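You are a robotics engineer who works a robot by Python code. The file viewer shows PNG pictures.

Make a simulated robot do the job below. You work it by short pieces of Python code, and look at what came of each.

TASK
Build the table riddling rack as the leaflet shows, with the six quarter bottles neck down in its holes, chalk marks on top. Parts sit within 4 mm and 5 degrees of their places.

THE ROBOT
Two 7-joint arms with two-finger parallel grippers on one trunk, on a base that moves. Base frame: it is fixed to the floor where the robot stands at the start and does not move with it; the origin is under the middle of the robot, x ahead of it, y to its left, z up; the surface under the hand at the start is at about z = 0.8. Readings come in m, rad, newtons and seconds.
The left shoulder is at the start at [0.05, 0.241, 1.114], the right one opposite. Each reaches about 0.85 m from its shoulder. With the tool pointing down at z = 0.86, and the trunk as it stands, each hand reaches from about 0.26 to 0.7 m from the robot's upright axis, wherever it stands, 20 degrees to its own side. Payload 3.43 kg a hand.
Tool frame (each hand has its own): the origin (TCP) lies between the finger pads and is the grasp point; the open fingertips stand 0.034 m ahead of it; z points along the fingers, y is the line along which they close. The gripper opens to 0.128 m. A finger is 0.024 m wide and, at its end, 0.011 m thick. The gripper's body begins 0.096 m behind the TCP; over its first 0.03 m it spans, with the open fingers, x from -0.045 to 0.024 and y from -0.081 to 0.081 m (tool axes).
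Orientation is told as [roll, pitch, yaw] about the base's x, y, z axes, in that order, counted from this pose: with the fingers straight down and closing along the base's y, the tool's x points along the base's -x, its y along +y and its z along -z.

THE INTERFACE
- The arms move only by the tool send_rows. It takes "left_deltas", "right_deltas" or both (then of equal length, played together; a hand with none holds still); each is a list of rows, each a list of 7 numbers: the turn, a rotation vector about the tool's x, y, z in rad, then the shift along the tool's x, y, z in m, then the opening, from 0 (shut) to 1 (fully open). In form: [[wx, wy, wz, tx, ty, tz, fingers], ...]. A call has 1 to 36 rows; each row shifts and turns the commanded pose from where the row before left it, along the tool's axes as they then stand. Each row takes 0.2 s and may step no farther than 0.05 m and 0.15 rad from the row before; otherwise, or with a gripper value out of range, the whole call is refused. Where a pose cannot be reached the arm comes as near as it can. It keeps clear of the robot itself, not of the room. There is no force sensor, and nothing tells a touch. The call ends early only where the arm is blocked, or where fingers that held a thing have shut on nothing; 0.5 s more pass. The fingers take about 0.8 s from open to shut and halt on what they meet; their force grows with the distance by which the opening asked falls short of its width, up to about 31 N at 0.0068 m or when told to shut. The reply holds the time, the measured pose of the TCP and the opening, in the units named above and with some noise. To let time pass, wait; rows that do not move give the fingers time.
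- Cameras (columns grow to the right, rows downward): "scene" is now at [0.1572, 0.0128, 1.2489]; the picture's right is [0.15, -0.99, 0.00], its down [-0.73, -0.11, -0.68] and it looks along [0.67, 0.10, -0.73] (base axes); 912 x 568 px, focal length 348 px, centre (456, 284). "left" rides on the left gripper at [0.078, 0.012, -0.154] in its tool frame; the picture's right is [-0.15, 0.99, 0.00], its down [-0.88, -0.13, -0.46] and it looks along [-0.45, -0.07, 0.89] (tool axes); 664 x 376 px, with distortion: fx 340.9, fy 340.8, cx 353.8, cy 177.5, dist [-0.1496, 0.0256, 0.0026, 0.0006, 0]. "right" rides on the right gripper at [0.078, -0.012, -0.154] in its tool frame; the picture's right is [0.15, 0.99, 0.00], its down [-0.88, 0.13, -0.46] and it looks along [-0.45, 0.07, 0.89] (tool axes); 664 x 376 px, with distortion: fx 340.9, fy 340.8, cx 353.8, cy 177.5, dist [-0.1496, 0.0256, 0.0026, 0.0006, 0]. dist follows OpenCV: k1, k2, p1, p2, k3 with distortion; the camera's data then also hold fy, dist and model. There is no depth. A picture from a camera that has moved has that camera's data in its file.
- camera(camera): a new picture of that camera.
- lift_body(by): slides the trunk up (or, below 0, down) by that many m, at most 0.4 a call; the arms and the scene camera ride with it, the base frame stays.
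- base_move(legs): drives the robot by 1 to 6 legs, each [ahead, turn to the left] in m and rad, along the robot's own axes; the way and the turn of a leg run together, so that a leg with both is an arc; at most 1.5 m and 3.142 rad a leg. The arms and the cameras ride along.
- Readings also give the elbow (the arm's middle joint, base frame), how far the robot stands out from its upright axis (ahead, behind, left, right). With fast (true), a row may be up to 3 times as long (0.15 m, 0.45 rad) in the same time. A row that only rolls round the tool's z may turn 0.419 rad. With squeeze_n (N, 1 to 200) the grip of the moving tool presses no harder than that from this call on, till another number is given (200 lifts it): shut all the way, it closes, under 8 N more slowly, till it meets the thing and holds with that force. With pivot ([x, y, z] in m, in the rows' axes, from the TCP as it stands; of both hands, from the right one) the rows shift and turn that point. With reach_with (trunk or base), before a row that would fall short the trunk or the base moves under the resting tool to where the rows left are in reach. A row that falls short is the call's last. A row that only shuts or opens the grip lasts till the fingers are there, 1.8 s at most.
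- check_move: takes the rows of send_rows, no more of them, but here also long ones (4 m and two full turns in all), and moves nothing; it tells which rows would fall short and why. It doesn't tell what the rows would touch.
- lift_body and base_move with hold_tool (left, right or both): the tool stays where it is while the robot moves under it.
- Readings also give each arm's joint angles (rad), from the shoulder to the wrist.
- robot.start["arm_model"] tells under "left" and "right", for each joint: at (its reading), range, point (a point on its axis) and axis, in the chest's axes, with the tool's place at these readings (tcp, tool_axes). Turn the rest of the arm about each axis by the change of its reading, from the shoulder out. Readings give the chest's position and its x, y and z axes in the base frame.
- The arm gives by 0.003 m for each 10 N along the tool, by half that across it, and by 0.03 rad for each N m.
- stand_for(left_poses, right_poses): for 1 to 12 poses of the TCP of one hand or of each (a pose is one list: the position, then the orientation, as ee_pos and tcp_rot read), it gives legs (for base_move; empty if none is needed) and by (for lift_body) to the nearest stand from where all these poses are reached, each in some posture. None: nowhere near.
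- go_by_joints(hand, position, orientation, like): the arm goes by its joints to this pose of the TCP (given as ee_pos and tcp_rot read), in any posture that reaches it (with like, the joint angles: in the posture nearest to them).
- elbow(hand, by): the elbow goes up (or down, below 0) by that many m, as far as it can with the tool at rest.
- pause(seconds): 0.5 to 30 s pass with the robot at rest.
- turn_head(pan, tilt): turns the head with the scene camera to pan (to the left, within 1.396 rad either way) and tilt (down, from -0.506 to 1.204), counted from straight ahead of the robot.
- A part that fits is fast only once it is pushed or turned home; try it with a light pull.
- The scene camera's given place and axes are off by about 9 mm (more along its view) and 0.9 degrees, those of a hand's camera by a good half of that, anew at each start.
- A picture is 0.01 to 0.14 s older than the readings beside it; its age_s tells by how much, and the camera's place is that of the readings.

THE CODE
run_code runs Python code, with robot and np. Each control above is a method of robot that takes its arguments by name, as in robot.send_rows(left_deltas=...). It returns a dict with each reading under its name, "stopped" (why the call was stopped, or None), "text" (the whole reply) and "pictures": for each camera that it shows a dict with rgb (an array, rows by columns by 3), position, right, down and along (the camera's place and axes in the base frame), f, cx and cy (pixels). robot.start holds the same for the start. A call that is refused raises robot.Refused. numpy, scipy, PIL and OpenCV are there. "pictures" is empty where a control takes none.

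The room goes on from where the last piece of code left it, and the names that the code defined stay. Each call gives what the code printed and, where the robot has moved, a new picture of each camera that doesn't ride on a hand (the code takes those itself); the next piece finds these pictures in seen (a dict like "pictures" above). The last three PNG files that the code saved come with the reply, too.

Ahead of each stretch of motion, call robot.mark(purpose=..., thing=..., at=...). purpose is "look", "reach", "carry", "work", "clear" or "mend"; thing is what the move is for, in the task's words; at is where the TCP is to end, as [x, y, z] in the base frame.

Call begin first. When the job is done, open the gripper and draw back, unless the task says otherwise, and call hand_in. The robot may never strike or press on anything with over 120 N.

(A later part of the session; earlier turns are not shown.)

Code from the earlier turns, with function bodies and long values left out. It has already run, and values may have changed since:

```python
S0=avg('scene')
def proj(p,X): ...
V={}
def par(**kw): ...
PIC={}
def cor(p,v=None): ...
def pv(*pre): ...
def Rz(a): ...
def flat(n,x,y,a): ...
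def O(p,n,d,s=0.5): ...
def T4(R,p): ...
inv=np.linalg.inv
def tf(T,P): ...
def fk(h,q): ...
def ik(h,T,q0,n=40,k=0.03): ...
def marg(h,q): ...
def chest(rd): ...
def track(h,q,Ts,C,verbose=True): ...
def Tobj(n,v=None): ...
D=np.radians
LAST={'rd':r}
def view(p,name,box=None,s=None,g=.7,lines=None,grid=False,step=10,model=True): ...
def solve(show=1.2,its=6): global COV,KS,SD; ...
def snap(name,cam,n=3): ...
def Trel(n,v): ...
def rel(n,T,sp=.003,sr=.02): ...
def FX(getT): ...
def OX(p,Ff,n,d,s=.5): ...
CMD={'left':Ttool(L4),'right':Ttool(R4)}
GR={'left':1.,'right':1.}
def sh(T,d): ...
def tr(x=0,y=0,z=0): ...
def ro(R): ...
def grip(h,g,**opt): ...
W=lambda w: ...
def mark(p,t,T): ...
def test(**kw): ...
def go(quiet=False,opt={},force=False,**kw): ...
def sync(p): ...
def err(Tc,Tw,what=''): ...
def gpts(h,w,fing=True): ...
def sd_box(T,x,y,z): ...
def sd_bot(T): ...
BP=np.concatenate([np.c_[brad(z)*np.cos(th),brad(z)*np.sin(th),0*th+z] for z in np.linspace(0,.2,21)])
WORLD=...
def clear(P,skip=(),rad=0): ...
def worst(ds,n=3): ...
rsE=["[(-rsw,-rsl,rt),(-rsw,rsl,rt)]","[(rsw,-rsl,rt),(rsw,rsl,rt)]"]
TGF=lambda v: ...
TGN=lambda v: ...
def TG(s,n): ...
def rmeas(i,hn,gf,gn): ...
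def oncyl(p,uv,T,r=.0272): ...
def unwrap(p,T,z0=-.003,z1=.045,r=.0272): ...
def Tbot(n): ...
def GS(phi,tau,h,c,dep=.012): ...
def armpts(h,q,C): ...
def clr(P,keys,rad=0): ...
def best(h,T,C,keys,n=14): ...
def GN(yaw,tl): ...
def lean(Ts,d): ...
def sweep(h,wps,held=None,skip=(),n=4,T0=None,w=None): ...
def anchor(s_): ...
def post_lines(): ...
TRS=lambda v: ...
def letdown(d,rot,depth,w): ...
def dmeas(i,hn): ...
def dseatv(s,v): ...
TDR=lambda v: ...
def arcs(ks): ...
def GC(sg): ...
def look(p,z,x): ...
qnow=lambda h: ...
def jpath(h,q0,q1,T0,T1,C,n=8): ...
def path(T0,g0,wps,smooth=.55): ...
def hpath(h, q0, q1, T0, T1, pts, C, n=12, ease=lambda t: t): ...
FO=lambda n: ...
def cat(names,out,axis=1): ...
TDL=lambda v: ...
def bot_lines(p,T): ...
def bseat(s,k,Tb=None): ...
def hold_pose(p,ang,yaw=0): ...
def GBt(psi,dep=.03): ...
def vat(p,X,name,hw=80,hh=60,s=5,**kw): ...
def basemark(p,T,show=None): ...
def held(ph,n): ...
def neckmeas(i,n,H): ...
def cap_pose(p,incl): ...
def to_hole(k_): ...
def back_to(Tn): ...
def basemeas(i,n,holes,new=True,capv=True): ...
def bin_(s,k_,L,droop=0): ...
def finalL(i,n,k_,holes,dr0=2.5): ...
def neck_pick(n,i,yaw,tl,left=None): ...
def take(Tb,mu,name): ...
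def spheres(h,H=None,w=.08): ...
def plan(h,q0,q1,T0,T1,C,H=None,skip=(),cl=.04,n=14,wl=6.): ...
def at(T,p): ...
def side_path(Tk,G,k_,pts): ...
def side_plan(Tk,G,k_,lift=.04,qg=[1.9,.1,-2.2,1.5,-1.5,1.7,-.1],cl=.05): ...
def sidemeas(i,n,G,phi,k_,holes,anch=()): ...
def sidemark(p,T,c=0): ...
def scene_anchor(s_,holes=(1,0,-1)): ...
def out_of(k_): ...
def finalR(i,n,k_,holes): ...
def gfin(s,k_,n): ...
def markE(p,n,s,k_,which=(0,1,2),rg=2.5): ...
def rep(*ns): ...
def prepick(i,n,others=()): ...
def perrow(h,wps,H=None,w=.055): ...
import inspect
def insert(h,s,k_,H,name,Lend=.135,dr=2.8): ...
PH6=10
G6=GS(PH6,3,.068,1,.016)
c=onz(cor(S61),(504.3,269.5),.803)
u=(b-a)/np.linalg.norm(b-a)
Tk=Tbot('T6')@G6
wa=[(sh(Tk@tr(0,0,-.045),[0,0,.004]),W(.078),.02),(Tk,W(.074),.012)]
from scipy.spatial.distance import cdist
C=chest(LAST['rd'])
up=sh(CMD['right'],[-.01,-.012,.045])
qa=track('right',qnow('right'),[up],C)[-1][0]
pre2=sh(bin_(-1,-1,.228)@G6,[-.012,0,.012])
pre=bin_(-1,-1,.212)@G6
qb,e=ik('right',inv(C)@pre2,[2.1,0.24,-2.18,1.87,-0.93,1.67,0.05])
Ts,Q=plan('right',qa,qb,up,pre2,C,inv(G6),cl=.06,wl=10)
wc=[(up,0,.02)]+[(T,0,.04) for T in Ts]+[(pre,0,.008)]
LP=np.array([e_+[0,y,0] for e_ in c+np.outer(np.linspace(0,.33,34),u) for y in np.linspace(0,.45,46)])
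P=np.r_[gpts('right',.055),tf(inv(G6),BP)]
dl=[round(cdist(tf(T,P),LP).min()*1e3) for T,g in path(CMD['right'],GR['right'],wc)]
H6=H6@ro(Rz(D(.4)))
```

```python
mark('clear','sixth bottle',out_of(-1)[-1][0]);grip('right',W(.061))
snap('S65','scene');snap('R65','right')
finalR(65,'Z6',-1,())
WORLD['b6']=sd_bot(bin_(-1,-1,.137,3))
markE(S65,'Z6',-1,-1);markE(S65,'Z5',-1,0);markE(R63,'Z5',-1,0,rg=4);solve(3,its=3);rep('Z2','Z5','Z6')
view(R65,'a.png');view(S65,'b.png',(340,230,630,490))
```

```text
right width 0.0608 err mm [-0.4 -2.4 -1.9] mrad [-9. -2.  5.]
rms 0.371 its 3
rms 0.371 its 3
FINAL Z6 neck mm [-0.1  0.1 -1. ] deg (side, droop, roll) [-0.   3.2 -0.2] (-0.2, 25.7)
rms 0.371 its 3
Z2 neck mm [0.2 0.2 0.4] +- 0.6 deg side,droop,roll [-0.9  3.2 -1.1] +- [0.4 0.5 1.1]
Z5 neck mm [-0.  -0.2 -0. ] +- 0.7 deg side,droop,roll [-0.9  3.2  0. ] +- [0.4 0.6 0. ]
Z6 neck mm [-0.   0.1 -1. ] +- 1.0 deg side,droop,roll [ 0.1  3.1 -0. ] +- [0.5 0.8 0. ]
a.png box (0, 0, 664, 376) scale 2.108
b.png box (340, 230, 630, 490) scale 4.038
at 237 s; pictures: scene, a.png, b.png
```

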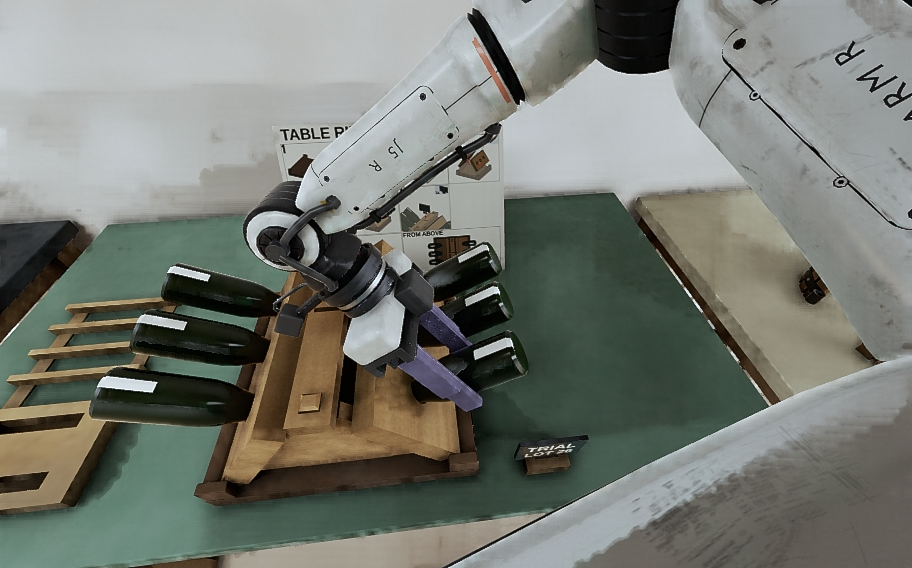

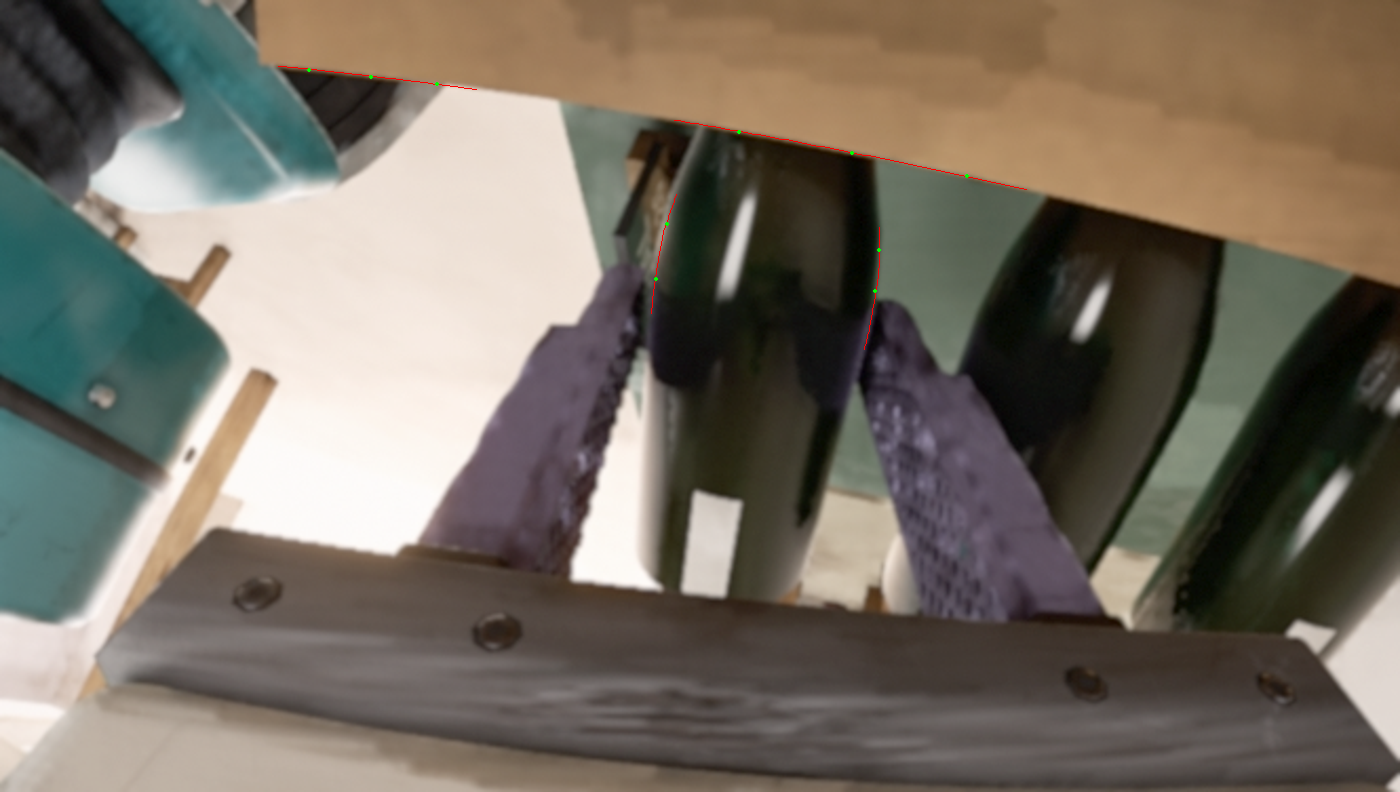

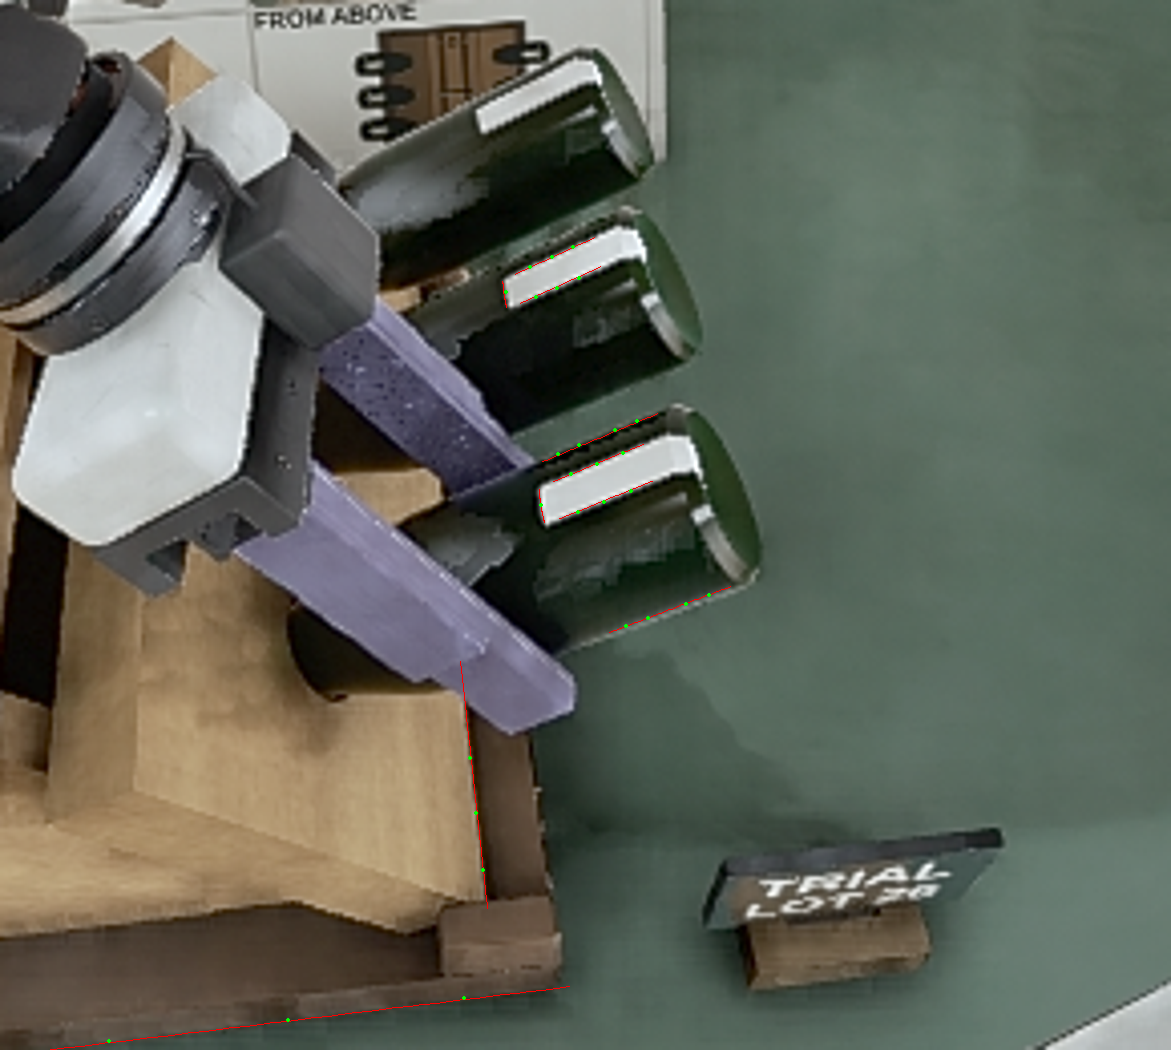

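```python
print(rsE)
X=np.array([.385,-.035,.85])
for n,p in PIC.items():
    c_=cor(p);d=(X-c_['position'])@np.array(c_['along']);uv=proj(c_,X);H_,W_=p['rgb'].shape[:2]
    if d>0.05 and 0<uv[0]<W_ and 0<uv[1]<H_ and np.linalg.norm(X-c_['position'])<2.2*d: print(n,uv.round(),round(d,2),np.round(c_['position'],2))
```

```text
['[(-rsw,-rsl,rt),(-rsw,rsl,rt)]', '[(rsw,-rsl,rt),(rsw,rsl,rt)]']
S0 [519. 369.] 0.45 [0.15 0.01 1.25]
L0 [164. 118.] 0.43 [0.3  0.24 1.27]
S1 [690. 449.] 0.37 [0.12 0.06 1.25]
S2 [484. 202.] 0.44 [0.12 0.   1.22]
S3 [558. 447.] 0.48 [0.15 0.03 1.34]
L3 [192. 101.] 0.51 [0.3  0.24 1.36]
S4 [635. 562.] 0.39 [0.26 0.14 1.34]
L4 [118.  52.] 0.47 [0.42 0.33 1.36]
S5 [635. 562.] 0.39 [0.26 0.14 1.34]
S6 [636. 562.] 0.39 [0.26 0.14 1.34]
L7 [198. 324.] 0.45 [0.69 0.3  1.16]
S7 [635. 562.] 0.39 [0.26 0.14 1.34]
L8 [195. 339.] 0.43 [0.68 0.3  1.13]
S8 [635. 562.] 0.39 [0.26 0.14 1.34]
L9 [192. 345.] 0.42 [0.68 0.3  1.12]
S9 [635. 561.] 0.39 [0.26 0.14 1.35]
L10 [192. 343.] 0.42 [0.68 0.3  1.13]
S10 [635. 562.] 0.39 [0.26 0.14 1.34]
L11 [191. 346.] 0.42 [0.68 0.3  1.12]
S11 [634. 561.] 0.39 [0.26 0.14 1.35]
L12 [193. 344.] 0.42 [0.68 0.3  1.13]
S12 [635. 562.] 0.39 [0.26 0.14 1.34]
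S13 [635. 562.] 0.39 [0.26 0.14 1.34]
L15 [370. 313.] 0.43 [0.44 0.31 1.16]
S15 [635. 562.] 0.39 [0.26 0.14 1.34]
L16 [373. 334.] 0.4 [0.44 0.32 1.12]
S16 [635. 562.] 0.39 [0.26 0.14 1.35]
S17 [635. 562.] 0.39 [0.26 0.14 1.34]
S19 [635. 562.] 0.39 [0.26 0.14 1.34]
S20 [635. 562.] 0.39 [0.26 0.14 1.34]
S21 [635. 562.] 0.39 [0.26 0.14 1.34]
S22 [635. 562.] 0.39 [0.26 0.14 1.34]
S23 [635. 561.] 0.39 [0.26 0.14 1.34]
L25 [575. 250.] 0.62 [0.56 0.58 1.27]
S25 [636. 563.] 0.39 [0.26 0.14 1.34]
L26 [458. 243.] 0.43 [0.56 0.23 1.19]
S26 [635. 563.] 0.39 [0.26 0.14 1.34]
L27 [485. 249.] 0.4 [0.56 0.23 1.15]
S27 [636. 563.] 0.39 [0.26 0.14 1.34]
L28 [623. 270.] 0.28 [0.54 0.07 1.18]
S28 [636. 563.] 0.39 [0.26 0.14 1.34]
S29 [635. 563.] 0.39 [0.26 0.14 1.35]
S31 [635. 563.] 0.39 [0.26 0.14 1.35]
L32 [419. 141.] 0.57 [0.64 0.43 1.09]
S32 [636. 563.] 0.39 [0.26 0.14 1.34]
L33 [443. 145.] 0.55 [0.64 0.43 1.06]
S33 [636. 563.] 0.39 [0.26 0.14 1.34]
L34 [433. 131.] 0.61 [0.65 0.49 1.1 ]
S34 [636. 563.] 0.39 [0.26 0.14 1.34]
L36 [209. 201.] 0.65 [0.66 0.56 1.12]
S36 [636. 563.] 0.39 [0.26 0.14 1.34]
L37 [ 91. 107.] 0.44 [0.65 0.43 1.09]
L38 [ 93. 106.] 0.44 [0.65 0.43 1.09]
S39 [636. 563.] 0.39 [0.26 0.14 1.34]
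S40 [637. 563.] 0.39 [0.26 0.14 1.34]
S41 [636. 562.] 0.39 [0.26 0.14 1.34]
S42 [636. 563.] 0.39 [0.26 0.14 1.34]
L44 [185. 178.] 0.62 [0.66 0.55 1.11]
S44 [636. 563.] 0.39 [0.26 0.14 1.35]
S45 [636. 563.] 0.39 [0.26 0.14 1.34]
S46 [636. 563.] 0.39 [0.26 0.14 1.34]
R47 [571.  82.] 0.36 [ 0.3  -0.29  1.21]
L48 [496. 203.] 0.65 [0.53 0.58 1.17]
S48 [636. 563.] 0.39 [0.26 0.14 1.34]
S49 [636. 563.] 0.39 [0.26 0.14 1.34]
S50 [636. 563.] 0.39 [0.26 0.14 1.34]
S51 [636. 562.] 0.39 [0.26 0.14 1.34]
R51 [120. 166.] 0.32 [ 0.2  -0.34  1.03]
R52 [120. 212.] 0.26 [ 0.31 -0.3   1.03]
S52 [551. 440.] 0.47 [0.26 0.12 1.34]
R53 [ 21. 178.] 0.16 [ 0.4  -0.26  0.96]
S53 [551. 441.] 0.47 [0.26 0.12 1.34]
R54 [42. 28.] 0.22 [0.57 0.16 1.07]
S54 [551. 441.] 0.47 [0.26 0.12 1.34]
R55 [ 54. 125.] 0.25 [0.57 0.22 1.03]
S55 [551. 440.] 0.47 [0.26 0.12 1.34]
R56 [ 55. 128.] 0.25 [0.57 0.22 1.03]
S56 [551. 440.] 0.47 [0.26 0.12 1.34]
S57 [551. 440.] 0.47 [0.26 0.12 1.34]
R58 [145.  30.] 0.25 [0.49 0.17 1.07]
S58 [551. 441.] 0.47 [0.26 0.12 1.34]
S59 [551. 441.] 0.47 [0.26 0.12 1.34]
R59 [155. 122.] 0.28 [0.49 0.23 1.03]
S60 [551. 441.] 0.47 [0.26 0.12 1.34]
R60 [157. 125.] 0.28 [0.49 0.23 1.03]
S61 [551. 441.] 0.47 [0.26 0.12 1.34]
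S63 [551. 441.] 0.47 [0.26 0.12 1.34]
R63 [327.  40.] 0.3 [0.48 0.18 1.08]
S64 [551. 441.] 0.47 [0.26 0.12 1.34]
R64 [316. 123.] 0.34 [0.48 0.23 1.04]
S65 [552. 441.] 0.47 [0.26 0.12 1.34]
R65 [316. 126.] 0.34 [0.48 0.23 1.04]
at 237 s; pictures: none, as the robot has not moved
```

```python
view(R52,'a.png',(60,150,200,290),grid=True,model=False,g=.55)
view(L28,'b.png',(540,200,664,340),grid=True,model=False,g=.55)
view(R60,'c.png',(100,45,220,185),grid=True,model=False,g=.55)
```

```text
a.png box (60, 150, 200, 290) scale 7.5
b.png box (540, 200, 664, 340) scale 7.5
c.png box (100, 45, 220, 185) scale 7.5
at 237 s; pictures: a.png, b.png, c.png
```

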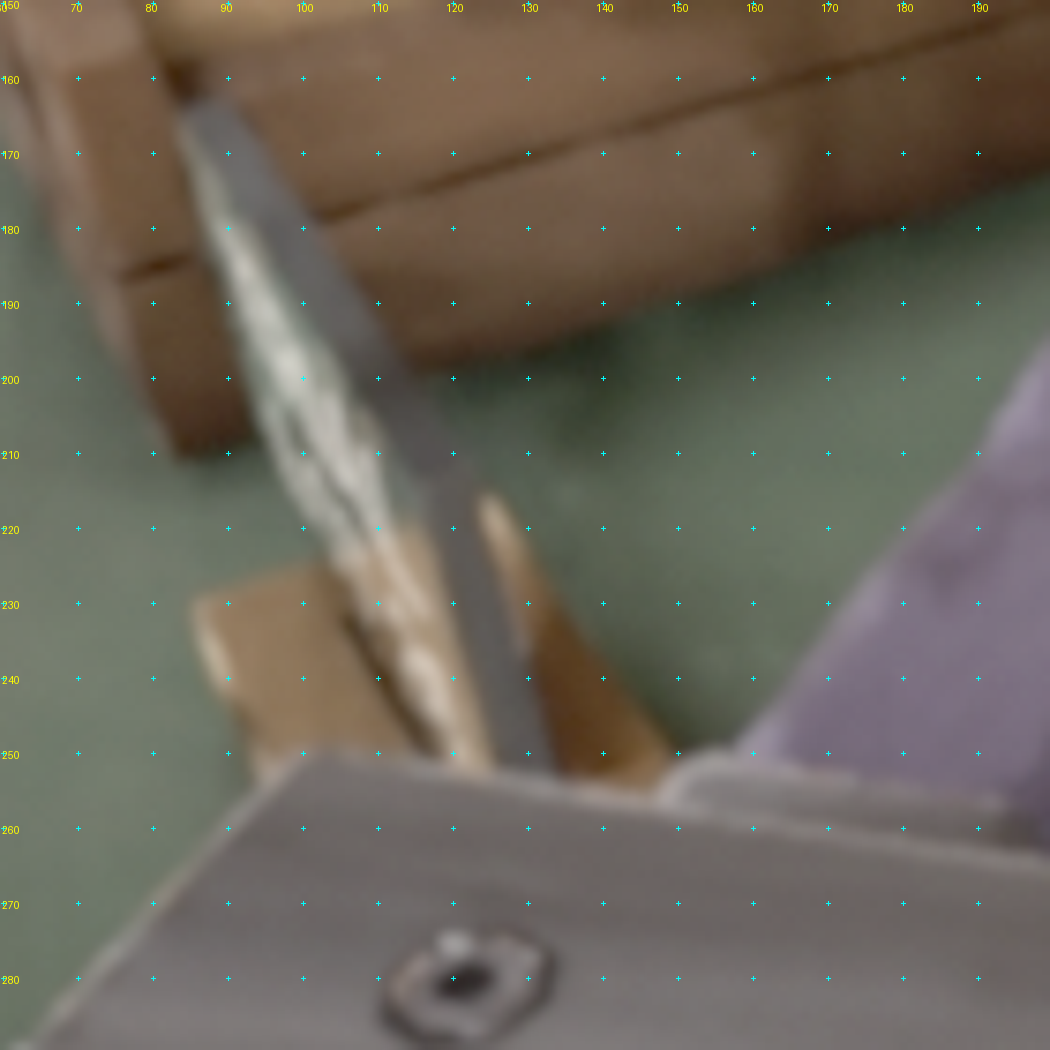

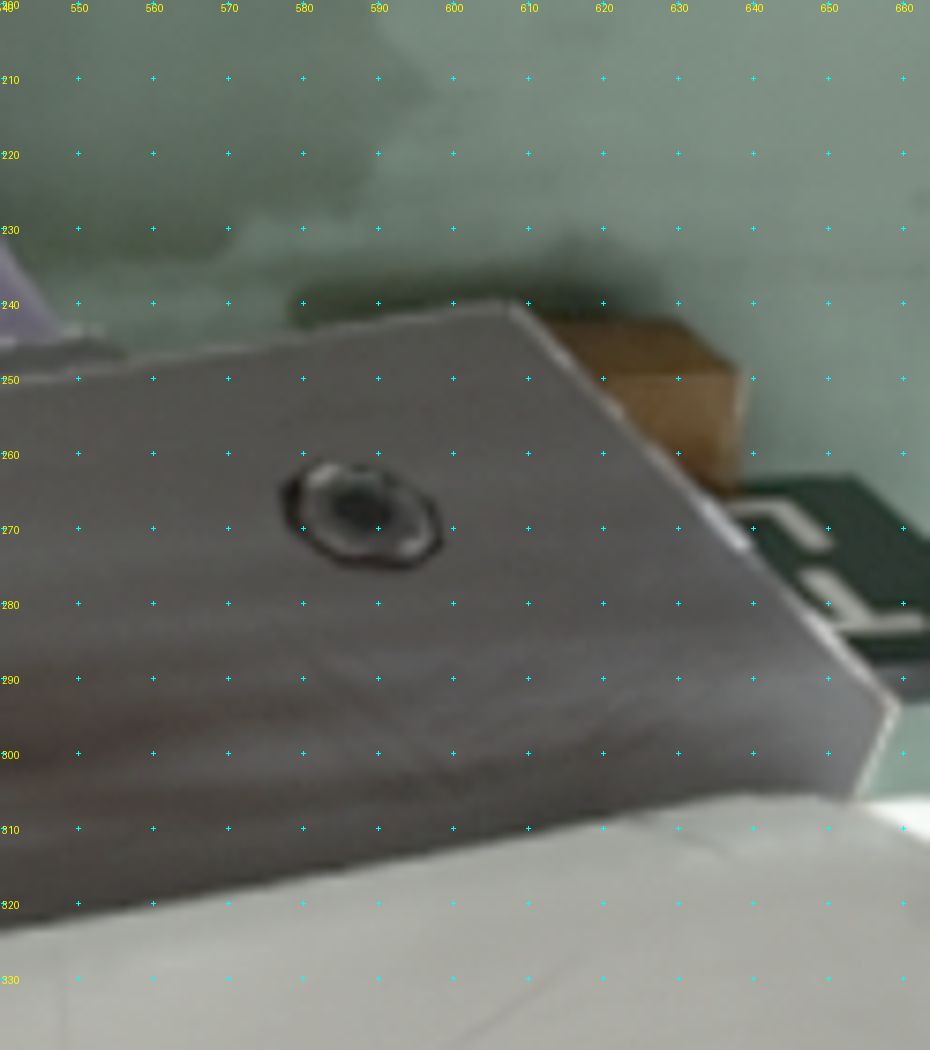

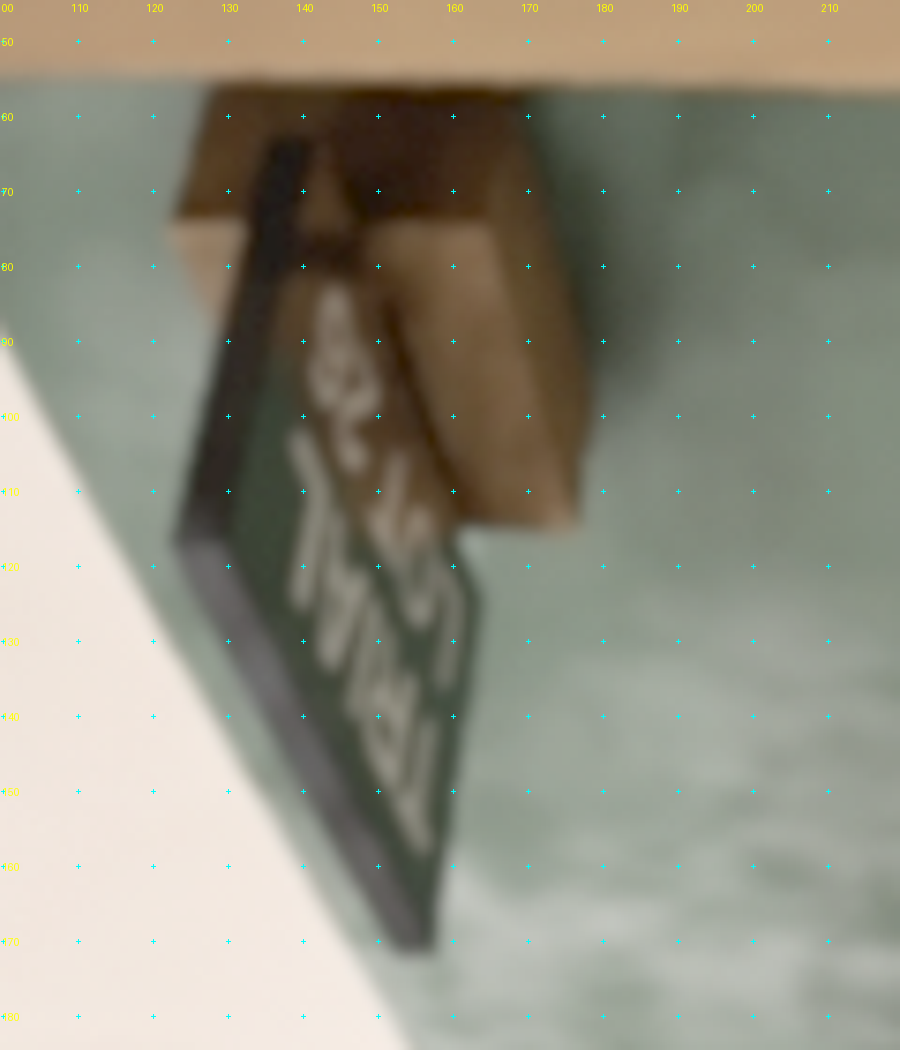

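```python
view(S0,'a.png',(465,340,575,420),grid=True,model=False,g=.55)
view(S65,'b.png',(500,420,600,490),grid=True,model=False,g=.55)
view(R51,'c.png',(60,110,200,230),grid=True,model=False,g=.55)
```

```text
a.png box (465, 340, 575, 420) scale 12.727
b.png box (500, 420, 600, 490) scale 14.0
c.png box (60, 110, 200, 230) scale 8.75
at 237 s; pictures: a.png, b.png, c.png
```

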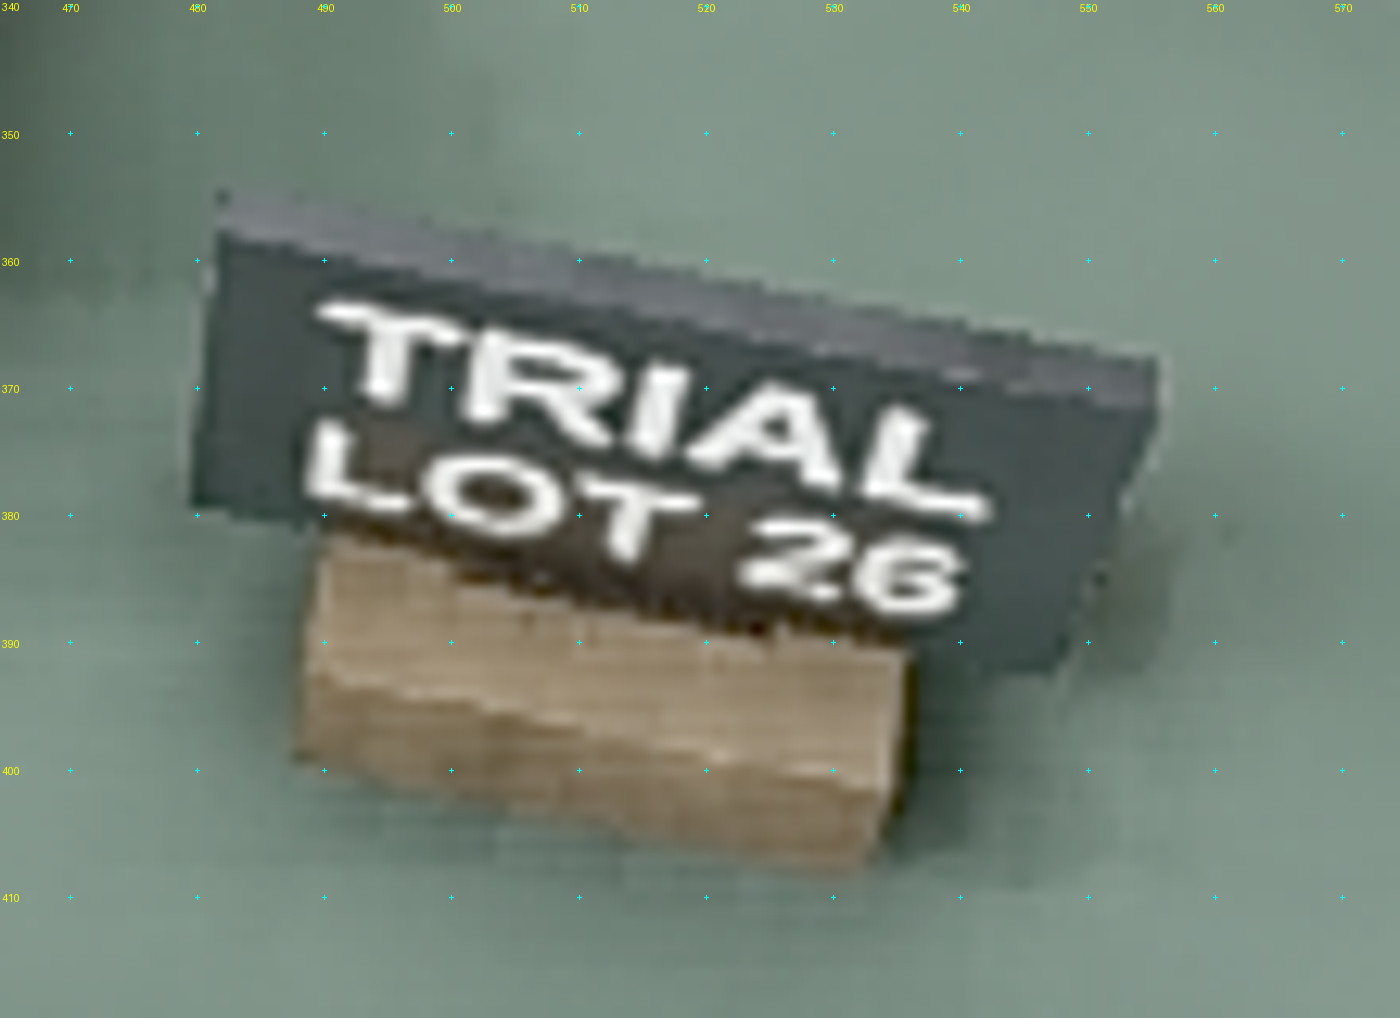

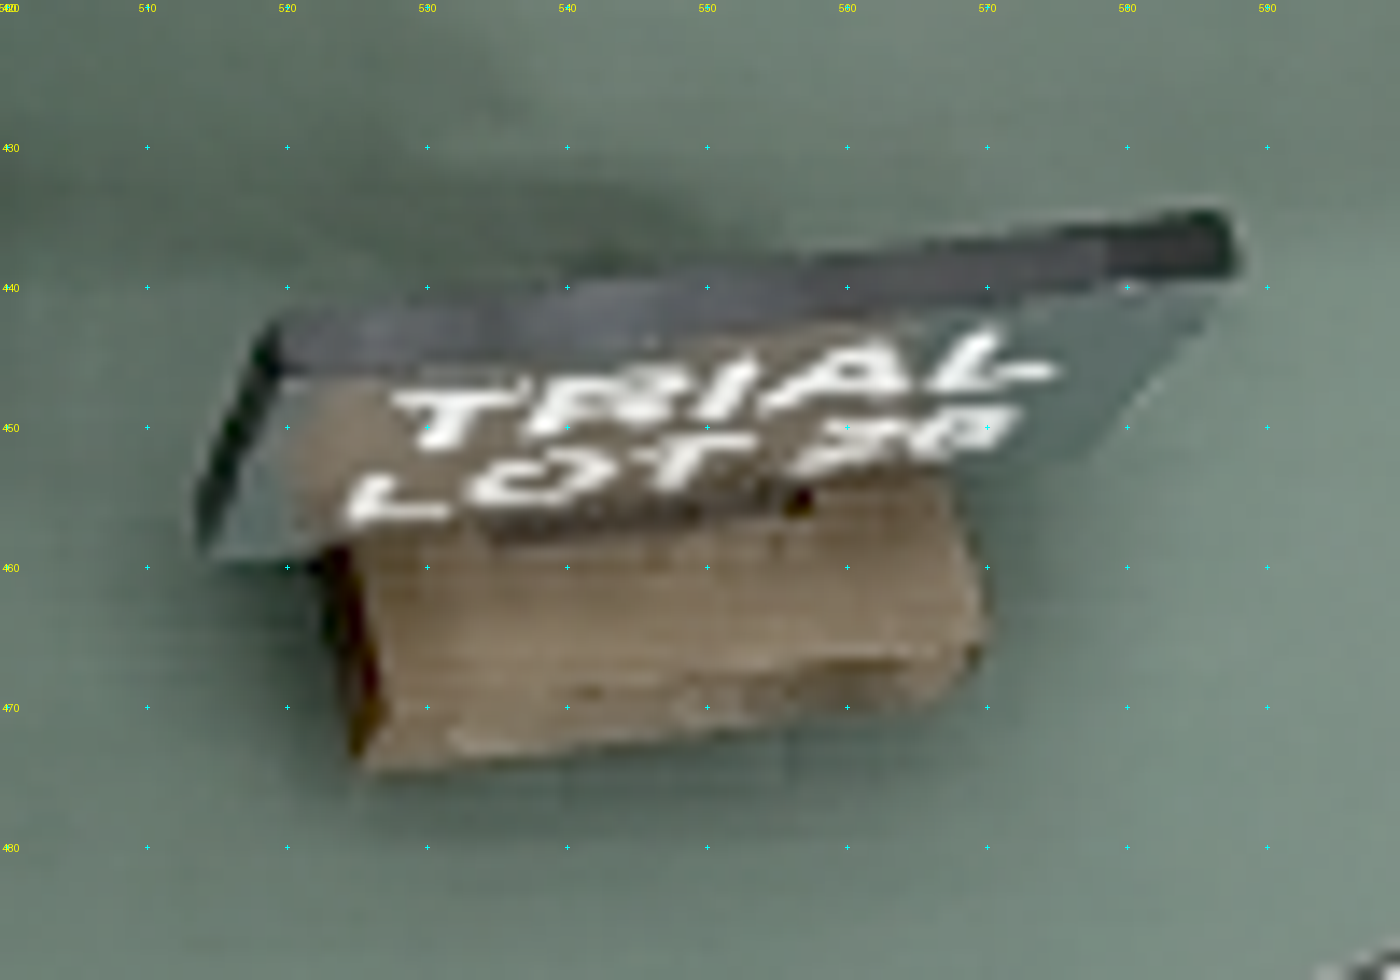

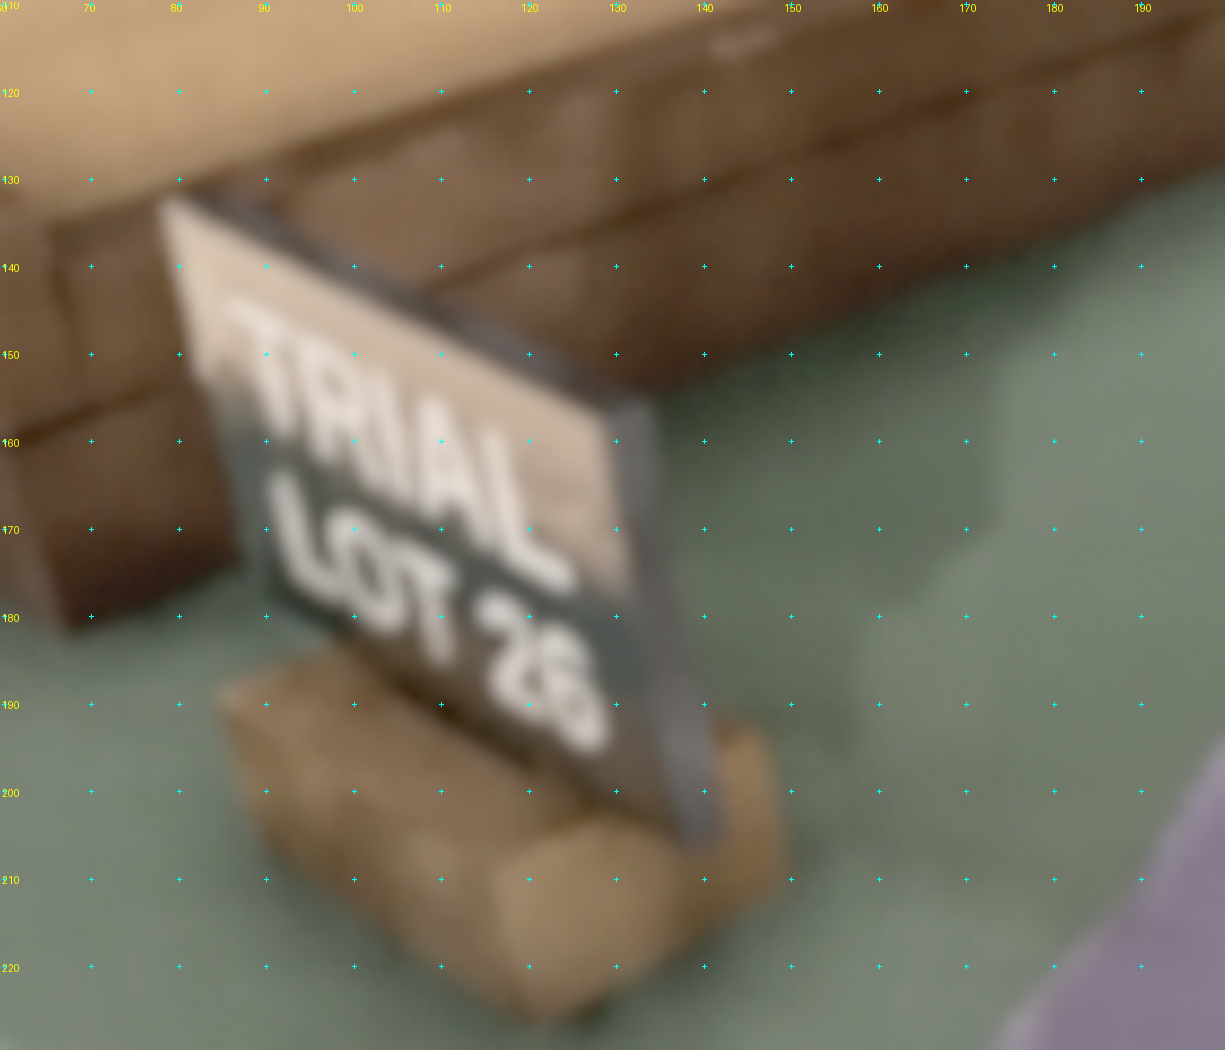

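```python
print([k_ for k_ in V if k_ in ('nw','nt','nb','nh','kx','ky','kh') or k_.startswith('N_') or k_.startswith('K_') or k_.startswith('SG')])
par(sgw=(.045,.01),sgt=(.003,.002),sgh=(.05,.02),kx=(.02,.01),ky=(.03,.01),kh=(.025,.01))
flat('K',.385,-.035,-.03)
rel('SG',np.eye(4),[.001,.001,.0005],[.004,.03,.02])
TSG=lambda v:Tobj('K',v)@tr(0,0,v['kh'])@Trel('SG',v)
def sg(d): return {f"({a}*sgt,{b}*sgw,{c}*sgh)":uv for (a,b,c),uv in d.items()}
def hk(d): return {f"({a}*kx,{b}*ky,{c}*kh)":uv for (a,b,c),uv in d.items()}
OX(S0,FX(TSG),'SG',sg({(-1,1,1):(481.5,357.8),(-1,-1,1):(555.5,371.8),(1,-1,1):(555.3,367.6),(1,1,1):(481.6,354.2),(-1,1,0):(479.5,379.3),(-1,-1,0):(547.2,392.6)}))
O(S0,'K',hk({(-1,1,1):(488.3,392.5),(-1,-1,1):(534.5,401.5),(-1,1,0):(487.5,399.5),(-1,-1,0):(532.3,408.5)}),.7)
OX(S65,FX(TSG),'SG',sg({(-1,1,1):(519.5,446.5),(1,1,1):(519,442.2),(1,-1,1):(587,434.3),(-1,-1,1):(588,439),(-1,1,0):(514,459.5),(-1,-1,0):(577,452.5)}))
O(S65,'K',hk({(-1,1,1):(527,470.5),(-1,-1,1):(570,465.3),(-1,1,0):(525,474.6),(-1,-1,0):(566,469.6)}),.7)
OX(R60,FX(TSG),'SG',sg({(-1,1,1):(122.7,117),(1,1,1):(130,116.6),(-1,-1,1):(152,171.3),(1,-1,1):(157.5,171.6),(-1,1,0):(135.5,62.7),(1,1,0):(141.5,62.7),(1,-1,0):(163.8,124)}),.7)
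O(R60,'K',hk({(-1,1,1):(122,73.7),(1,1,1):(165,73.7),(1,-1,1):(176.8,115.5)}),.8)
OX(R51,FX(TSG),'SG',sg({(-1,1,1):(77.7,131.7),(-1,-1,1):(128,157),(1,-1,1):(134,154.5),(-1,-1,0):(137.7,207.5)}),.8)
O(R51,'K',hk({(-1,1,1):(84,189),(-1,-1,0):(121,227),(1,-1,0):(150.3,210)}),.9)
solve(3,its=6);pv('sg');pv('k');pv('K_');pv('SG_');print(TSG(V).round(4));print(TRS(V).round(4));pv('rs');pv('rt')
```

```text
[]
rms 0.376 its 6
sgw=0.0444(0.2)  sgt=0.0027(0.1)  sgh=0.0544(0.4)
kx=0.0180(0.3)  ky=0.0300(0.3)  kh=0.0195(0.6)
K_x=0.3769(0.4)  K_y=-0.0299(0.4)  K_a=-0.0805(7.3)
SG_0=-0.0001(0.3)  SG_1=-0.0000(0.3)  SG_2=0.0004(0.4)  SG_3=-0.0018(2.9)  SG_4=0.0060(5.5)  SG_5=-0.0009(7.7)
[[ 0.9967  0.0813  0.0061  0.3768]
 [-0.0813  0.9967  0.0013 -0.0299]
 [-0.006  -0.0018  1.      0.8229]
 [ 0.      0.      0.      1.    ]]
[[ 0.997   0.0778  0.0002  0.5475]
 [-0.0778  0.997   0.0009  0.2272]
 [-0.0001 -0.0009  1.      0.9758]
 [ 0.      0.      0.      1.    ]]
rsx=0.1218(0.2)  rsl=0.0155(0.2)  rsw=0.0034(0.1)
rt=0.0181(0.4)
at 237 s; pictures: none, as the robot has not moved
```

```python
C=chest(LAST['rd']);print(CMD['right'].round(3),qnow('right').round(2))
def GN(th,c,y=0,z=.045):
    # tool in the sign's frame: fingers lean in from the right by th; c=+1 camera on the left/upper side
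    zz=np.array([0,np.sin(D(th)),-np.cos(D(th))]);x=c*np.array([0,np.cos(D(th)),np.sin(D(th))])
    return T4(np.array([x,np.cross(zz,x),zz]).T,[0,y,z])
SEAT=lambda v:TRS(v)@tr(0,0,v['rt'])
for c_ in (1,-1):
    for th in (0,15,25,35,45):
        G=GN(th,c_,-.02*np.sin(D(th)));print('c',c_,'th',th)
        q=qnow('right')
        for nm,T in (('pre',sh(TSG(V)@G@tr(0,0,-.05),[0,0,0])),('pick',TSG(V)@G),('up',sh(TSG(V)@G,[0,0,.03])),('place',SEAT(V)@G)):
            q,em,e=track('right',q,[T],C,False)[0]
            print('   ',nm,q.round(2),round(em,4),'m',marg('right',q).min().round(2),'elb',tf(C,fk('right',q)[1][3]).round(2),worst([clear(tf(T,gpts('right',.03)),('sign','holder','table','ridge'))],2))
```

```text
[[ 0.056  0.972 -0.229  0.459]
 [ 0.818 -0.176 -0.548  0.082]
 [-0.573 -0.157 -0.804  0.963]
 [ 0.     0.     0.     1.   ]] [ 1.97  0.01 -2.21  1.64 -0.91  1.57  0.04]
c 1 th 0
    pre [ 1.91  0.87 -2.2   2.51 -1.67  1.19  0.29] 0.0214 m 0.0 elb [ 0.45 -0.29  1.27] [('b6', 32), ('b5', 54)]
    pick [ 1.52  0.95 -2.04  2.51 -1.98  1.31  0.33] 0.0081 m 0.0 elb [ 0.44 -0.31  1.19] [('b6', 11), ('b5', 47)]
    up [ 1.55  0.96 -1.92  2.51 -1.83  1.38  0.28] 0.0172 m 0.0 elb [ 0.44 -0.31  1.2 ] [('b6', 24), ('b5', 48)]
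    place [ 1.79  0.13 -1.64  1.44 -1.35  1.56  0.01] 0.0 m 0.45 elb [ 0.51 -0.07  1.27] [('DL', 47), ('DR', 47)]
c 1 th 15
    pre [ 1.73  1.39 -2.08  2.51 -1.69  1.1  -0.21] 0.0361 m 0.0 elb [ 0.34 -0.39  1.21] [('b6', 59), ('b5', 84)]
    pick [ 1.34  1.31 -1.92  2.51 -2.01  1.04 -0.04] 0.0199 m 0.0 elb [ 0.36 -0.38  1.18] [('b6', 42), ('b5', 67)]
    up [ 1.34  1.33 -1.77  2.51 -1.83  1.13 -0.11] 0.0305 m 0.0 elb [ 0.35 -0.38  1.18] [('b6', 51), ('b5', 69)]
    place [ 1.67  0.35 -1.5   1.68 -1.48  1.4   0.05] 0.0 m 0.61 elb [ 0.51 -0.14  1.24] [('DR', 48), ('DL', 48)]
c 1 th 25
    pre [ 1.53  1.68 -1.97  2.51 -1.62  0.93 -0.57] 0.0289 m 0.0 elb [ 0.25 -0.42  1.2 ] [('b6', 75), ('railR', 102)]
    pick [ 1.21  1.52 -1.87  2.51 -1.97  0.79 -0.29] 0.0144 m 0.0 elb [ 0.3  -0.41  1.19] [('b6', 62), ('railR', 78)]
    up [ 1.25  1.55 -1.78  2.51 -1.77  0.87 -0.4 ] 0.0264 m 0.0 elb [ 0.29 -0.41  1.19] [('b6', 63), ('railR', 78)]
    place [ 1.6   0.48 -1.45  1.82 -1.54  1.26  0.04] 0.0 m 0.7 elb [ 0.51 -0.18  1.22] [('DR', 50), ('DL', 51)]
c 1 th 35
    pre [ 1.32  1.87 -1.91  2.51 -1.48  0.72 -0.9 ] 0.0198 m 0.0 elb [ 0.19 -0.42  1.22] [('b6', 87), ('railR', 108)]
    pick [ 1.11  1.66 -1.89  2.51 -1.88  0.55 -0.53] 0.001 m 0.0 elb [ 0.25 -0.42  1.21] [('railR', 76), ('base', 78)]
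    up [ 1.1   1.71 -1.76  2.51 -1.64  0.62 -0.69] 0.0132 m 0.0 elb [ 0.24 -0.42  1.21] [('b6', 71), ('railR', 78)]
    place [ 1.47  0.6  -1.37  1.92 -1.61  1.13  0.01] 0.0016 m 0.59 elb [ 0.5  -0.21  1.18] [('DR', 52), ('DL', 54)]
c 1 th 45
    pre [ 1.25  1.94 -1.98  2.44 -1.15  0.6  -1.35] 0.0124 m 0.07 elb [ 0.17 -0.42  1.23] [('b6', 97), ('railR', 114)]
    pick [ 1.11  1.72 -1.98  2.42 -1.37  0.37 -1.14] 0.0 m 0.1 elb [ 0.24 -0.42  1.21] [('railR', 76), ('base', 79)]
    up [ 1.12  1.8  -1.89  2.48 -1.34  0.46 -1.1 ] 0.0 m 0.03 elb [ 0.22 -0.42  1.22] [('b6', 77), ('railR', 78)]
    place [ 1.43  0.72 -1.41  2.   -1.61  0.9  -0.04] 0.0 m 0.51 elb [ 0.48 -0.25  1.17] [('DL', 54), ('DR', 56)]
c -1 th 0
    pre [ 0.36  0.84 -0.58  2.51 -2.01  2.01  3.  ] 0.0342 m 0.0 elb [ 0.34 -0.31  1.01] [('b6', 32), ('b5', 54)]
    pick [ 0.23  0.77 -0.68  2.51 -2.28  2.01  3.  ] 0.0094 m 0.0 elb [ 0.31 -0.3   0.98] [('b6', 11), ('b5', 47)]
    up [ 0.31  0.81 -0.62  2.51 -2.12  2.01  3.  ] 0.0251 m 0.0 elb [ 0.33 -0.3   1.  ] [('b6', 24), ('b5', 48)]
    place [ 1.36  0.02 -1.06  1.36 -1.89  2.01  3.  ] 0.0458 m 0.0 elb [ 0.5  -0.04  1.15] [('DL', 47), ('DR', 47)]
c -1 th 15
    pre [ 1.51  1.4  -1.85  2.51 -1.7   1.14  2.93] 0.0361 m 0.0 elb [ 0.33 -0.39  1.2 ] [('b6', 59), ('b5', 84)]
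    pick [ 0.56  1.3  -1.09  2.51 -2.03  1.23  3.  ] 0.0199 m 0.0 elb [ 0.32 -0.38  1.13] [('b6', 39), ('b5', 67)]
    up [ 0.97  1.33 -1.37  2.51 -1.85  1.21  3.  ] 0.0304 m 0.0 elb [ 0.34 -0.38  1.16] [('b6', 51), ('b5', 69)]
    place [ 1.09  0.09 -0.77  1.66 -2.08  2.01  3.  ] 0.0201 m 0.0 elb [ 0.48 -0.07  1.08] [('DR', 48), ('DL', 48)]
c -1 th 25
    pre [ 1.37  1.68 -1.82  2.51 -1.62  0.92  2.57] 0.0288 m 0.0 elb [ 0.25 -0.42  1.2 ] [('b6', 75), ('railR', 102)]
    pick [ 1.12  1.52 -1.78  2.51 -1.97  0.79  2.85] 0.0144 m 0.0 elb [ 0.29 -0.41  1.19] [('b6', 60), ('railR', 78)]
    up [ 1.18  1.55 -1.7   2.51 -1.77  0.87  2.74] 0.0264 m 0.0 elb [ 0.29 -0.41  1.19] [('b6', 63), ('railR', 78)]
    place [ 0.96  0.12 -0.65  1.82 -2.12  1.96  3.  ] 0.0002 m 0.0 elb [ 0.47 -0.08  1.04] [('DR', 50), ('DL', 51)]
c -1 th 35
    pre [ 1.29  1.86 -1.88  2.51 -1.48  0.71  2.24] 0.0103 m 0.0 elb [ 0.2  -0.42  1.22] [('b6', 87), ('railR', 108)]
    pick [ 1.09  1.66 -1.87  2.51 -1.88  0.55  2.61] 0.001 m 0.0 elb [ 0.26 -0.42  1.21] [('railR', 76), ('base', 78)]
    up [ 1.09  1.71 -1.75  2.51 -1.64  0.62  2.45] 0.0132 m 0.0 elb [ 0.24 -0.42  1.21] [('b6', 71), ('railR', 78)]
    place [ 0.9   0.26 -0.65  1.92 -2.03  1.74  3.  ] 0.0016 m 0.0 elb [ 0.46 -0.13  1.03] [('DR', 52), ('DL', 54)]
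c -1 th 45
    pre [ 1.23  1.94 -1.95  2.44 -1.14  0.59  1.78] 0.0 m 0.07 elb [ 0.17 -0.42  1.23] [('b6', 97), ('railR', 114)]
    pick [ 1.08  1.72 -1.95  2.42 -1.36  0.36  2.  ] 0.0001 m 0.1 elb [ 0.24 -0.42  1.21] [('railR', 76), ('base', 79)]
    up [ 1.08  1.8  -1.86  2.48 -1.33  0.45  2.03] 0.0001 m 0.03 elb [ 0.22 -0.42  1.23] [('b6', 77), ('railR', 78)]
    place [ 0.88  0.46 -0.73  2.   -1.91  1.43  2.99] 0.0002 m 0.01 elb [ 0.45 -0.19  1.04] [('DL', 54), ('DR', 56)]
at 237 s; pictures: none, as the robot has not moved
```

```python
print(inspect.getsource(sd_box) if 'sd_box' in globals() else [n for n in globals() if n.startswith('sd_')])
b=bin_(-1,-1,.137,3);sync(R65);T=CMD['right'];err(T@H6,gfin(-1,-1,'Z6')(V))
wo=[(sh(T@tr(0,0,-.03),-.012*b[:3,2]),GR['right'],.012),(sh(T@tr(0,0,-.062),-.045*b[:3,2]),GR['right'],.025)]
perrow('right',wo,None,.061)
qa=track('right',qnow('right'),[w[0] for w in wo],C)[-1][0]
for th in (50,58):
    G=GN(th,1,-.02,.043);Tk=TSG(V)@G;pre=Tk@tr(0,0,-.075)
    qb,e=ik('right',inv(C)@pre,[1.25,1.94,-1.98,2.4,-1.15,0.6,-1.35]);print(th,qb.round(2),e)
    track('right',qb,[Tk,sh(Tk,[0,0,.03])],C)
    Ts,Q=plan('right',qa,qb,wo[-1][0],pre,C,cl=.04,wl=10,skip=('sign','holder'))
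    w7=wo+[(T,W(.035),.04) for T in Ts];perrow('right',w7,None,.05);print(Q[::2].round(2));print(test(right=w7+[(Tk,W(.03),.03),(sh(Tk,[0,0,.03]),0,.03)]))
print(LAST['rd']['text'])
```

```text
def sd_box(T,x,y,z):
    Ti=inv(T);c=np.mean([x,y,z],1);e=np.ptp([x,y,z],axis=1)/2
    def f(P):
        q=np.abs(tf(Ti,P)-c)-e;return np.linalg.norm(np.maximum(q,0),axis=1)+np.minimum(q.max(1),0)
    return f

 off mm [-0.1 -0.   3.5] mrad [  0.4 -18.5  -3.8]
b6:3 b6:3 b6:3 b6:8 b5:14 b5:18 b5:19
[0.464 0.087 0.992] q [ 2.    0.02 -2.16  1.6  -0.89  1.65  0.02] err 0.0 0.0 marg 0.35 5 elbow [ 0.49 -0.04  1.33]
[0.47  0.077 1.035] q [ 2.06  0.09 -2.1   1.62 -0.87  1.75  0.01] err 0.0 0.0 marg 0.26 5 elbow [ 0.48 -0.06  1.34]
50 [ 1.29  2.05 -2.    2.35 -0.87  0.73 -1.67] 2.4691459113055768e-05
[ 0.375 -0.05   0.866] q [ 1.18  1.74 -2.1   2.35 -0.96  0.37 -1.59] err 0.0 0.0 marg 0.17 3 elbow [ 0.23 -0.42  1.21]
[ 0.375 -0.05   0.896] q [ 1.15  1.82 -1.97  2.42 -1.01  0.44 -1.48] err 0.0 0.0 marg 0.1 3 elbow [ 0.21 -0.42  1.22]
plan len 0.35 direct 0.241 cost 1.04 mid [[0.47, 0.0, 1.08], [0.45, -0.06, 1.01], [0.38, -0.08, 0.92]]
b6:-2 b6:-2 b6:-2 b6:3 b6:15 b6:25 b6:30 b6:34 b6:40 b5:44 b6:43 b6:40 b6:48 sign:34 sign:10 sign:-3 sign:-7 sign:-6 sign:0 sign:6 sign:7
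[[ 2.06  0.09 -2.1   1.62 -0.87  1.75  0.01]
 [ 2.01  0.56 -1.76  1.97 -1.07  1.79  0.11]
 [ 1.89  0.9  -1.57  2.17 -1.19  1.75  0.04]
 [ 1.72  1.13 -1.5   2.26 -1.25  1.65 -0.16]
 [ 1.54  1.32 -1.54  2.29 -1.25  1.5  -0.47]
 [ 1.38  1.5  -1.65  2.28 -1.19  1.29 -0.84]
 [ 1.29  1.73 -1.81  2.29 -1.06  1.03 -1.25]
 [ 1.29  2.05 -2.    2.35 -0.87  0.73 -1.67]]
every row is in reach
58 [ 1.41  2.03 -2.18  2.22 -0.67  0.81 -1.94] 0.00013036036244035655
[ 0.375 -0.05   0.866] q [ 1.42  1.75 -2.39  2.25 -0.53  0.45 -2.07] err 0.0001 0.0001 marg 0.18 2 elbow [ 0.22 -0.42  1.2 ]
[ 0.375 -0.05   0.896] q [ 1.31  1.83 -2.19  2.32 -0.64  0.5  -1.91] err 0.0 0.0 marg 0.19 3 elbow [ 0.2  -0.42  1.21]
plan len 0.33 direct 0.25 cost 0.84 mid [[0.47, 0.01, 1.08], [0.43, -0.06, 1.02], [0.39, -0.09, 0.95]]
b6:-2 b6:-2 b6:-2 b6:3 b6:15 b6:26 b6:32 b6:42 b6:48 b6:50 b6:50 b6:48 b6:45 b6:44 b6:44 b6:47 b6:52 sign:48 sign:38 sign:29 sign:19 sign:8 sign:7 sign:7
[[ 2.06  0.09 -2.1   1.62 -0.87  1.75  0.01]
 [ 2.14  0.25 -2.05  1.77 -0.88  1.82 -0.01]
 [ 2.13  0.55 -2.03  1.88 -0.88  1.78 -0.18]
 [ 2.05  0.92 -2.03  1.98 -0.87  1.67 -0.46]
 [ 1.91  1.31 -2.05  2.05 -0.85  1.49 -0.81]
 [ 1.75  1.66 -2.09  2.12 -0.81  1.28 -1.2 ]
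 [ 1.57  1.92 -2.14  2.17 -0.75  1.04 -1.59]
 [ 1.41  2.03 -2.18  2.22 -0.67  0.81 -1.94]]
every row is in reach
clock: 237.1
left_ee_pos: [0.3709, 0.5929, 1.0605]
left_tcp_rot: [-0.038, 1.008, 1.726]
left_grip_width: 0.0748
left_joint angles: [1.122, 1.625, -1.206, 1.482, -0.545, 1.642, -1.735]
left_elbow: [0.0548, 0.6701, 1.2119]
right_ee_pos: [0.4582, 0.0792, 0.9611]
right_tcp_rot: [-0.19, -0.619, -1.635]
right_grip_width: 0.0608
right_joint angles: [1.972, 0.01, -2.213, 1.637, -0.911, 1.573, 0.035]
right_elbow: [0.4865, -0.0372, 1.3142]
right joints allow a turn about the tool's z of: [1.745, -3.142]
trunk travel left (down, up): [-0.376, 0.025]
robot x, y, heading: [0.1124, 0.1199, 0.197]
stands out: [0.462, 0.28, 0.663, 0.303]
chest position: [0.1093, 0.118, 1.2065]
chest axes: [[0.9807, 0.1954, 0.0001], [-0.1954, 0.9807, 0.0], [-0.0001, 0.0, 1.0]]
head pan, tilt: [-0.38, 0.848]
at 237 s; pictures: scene
```

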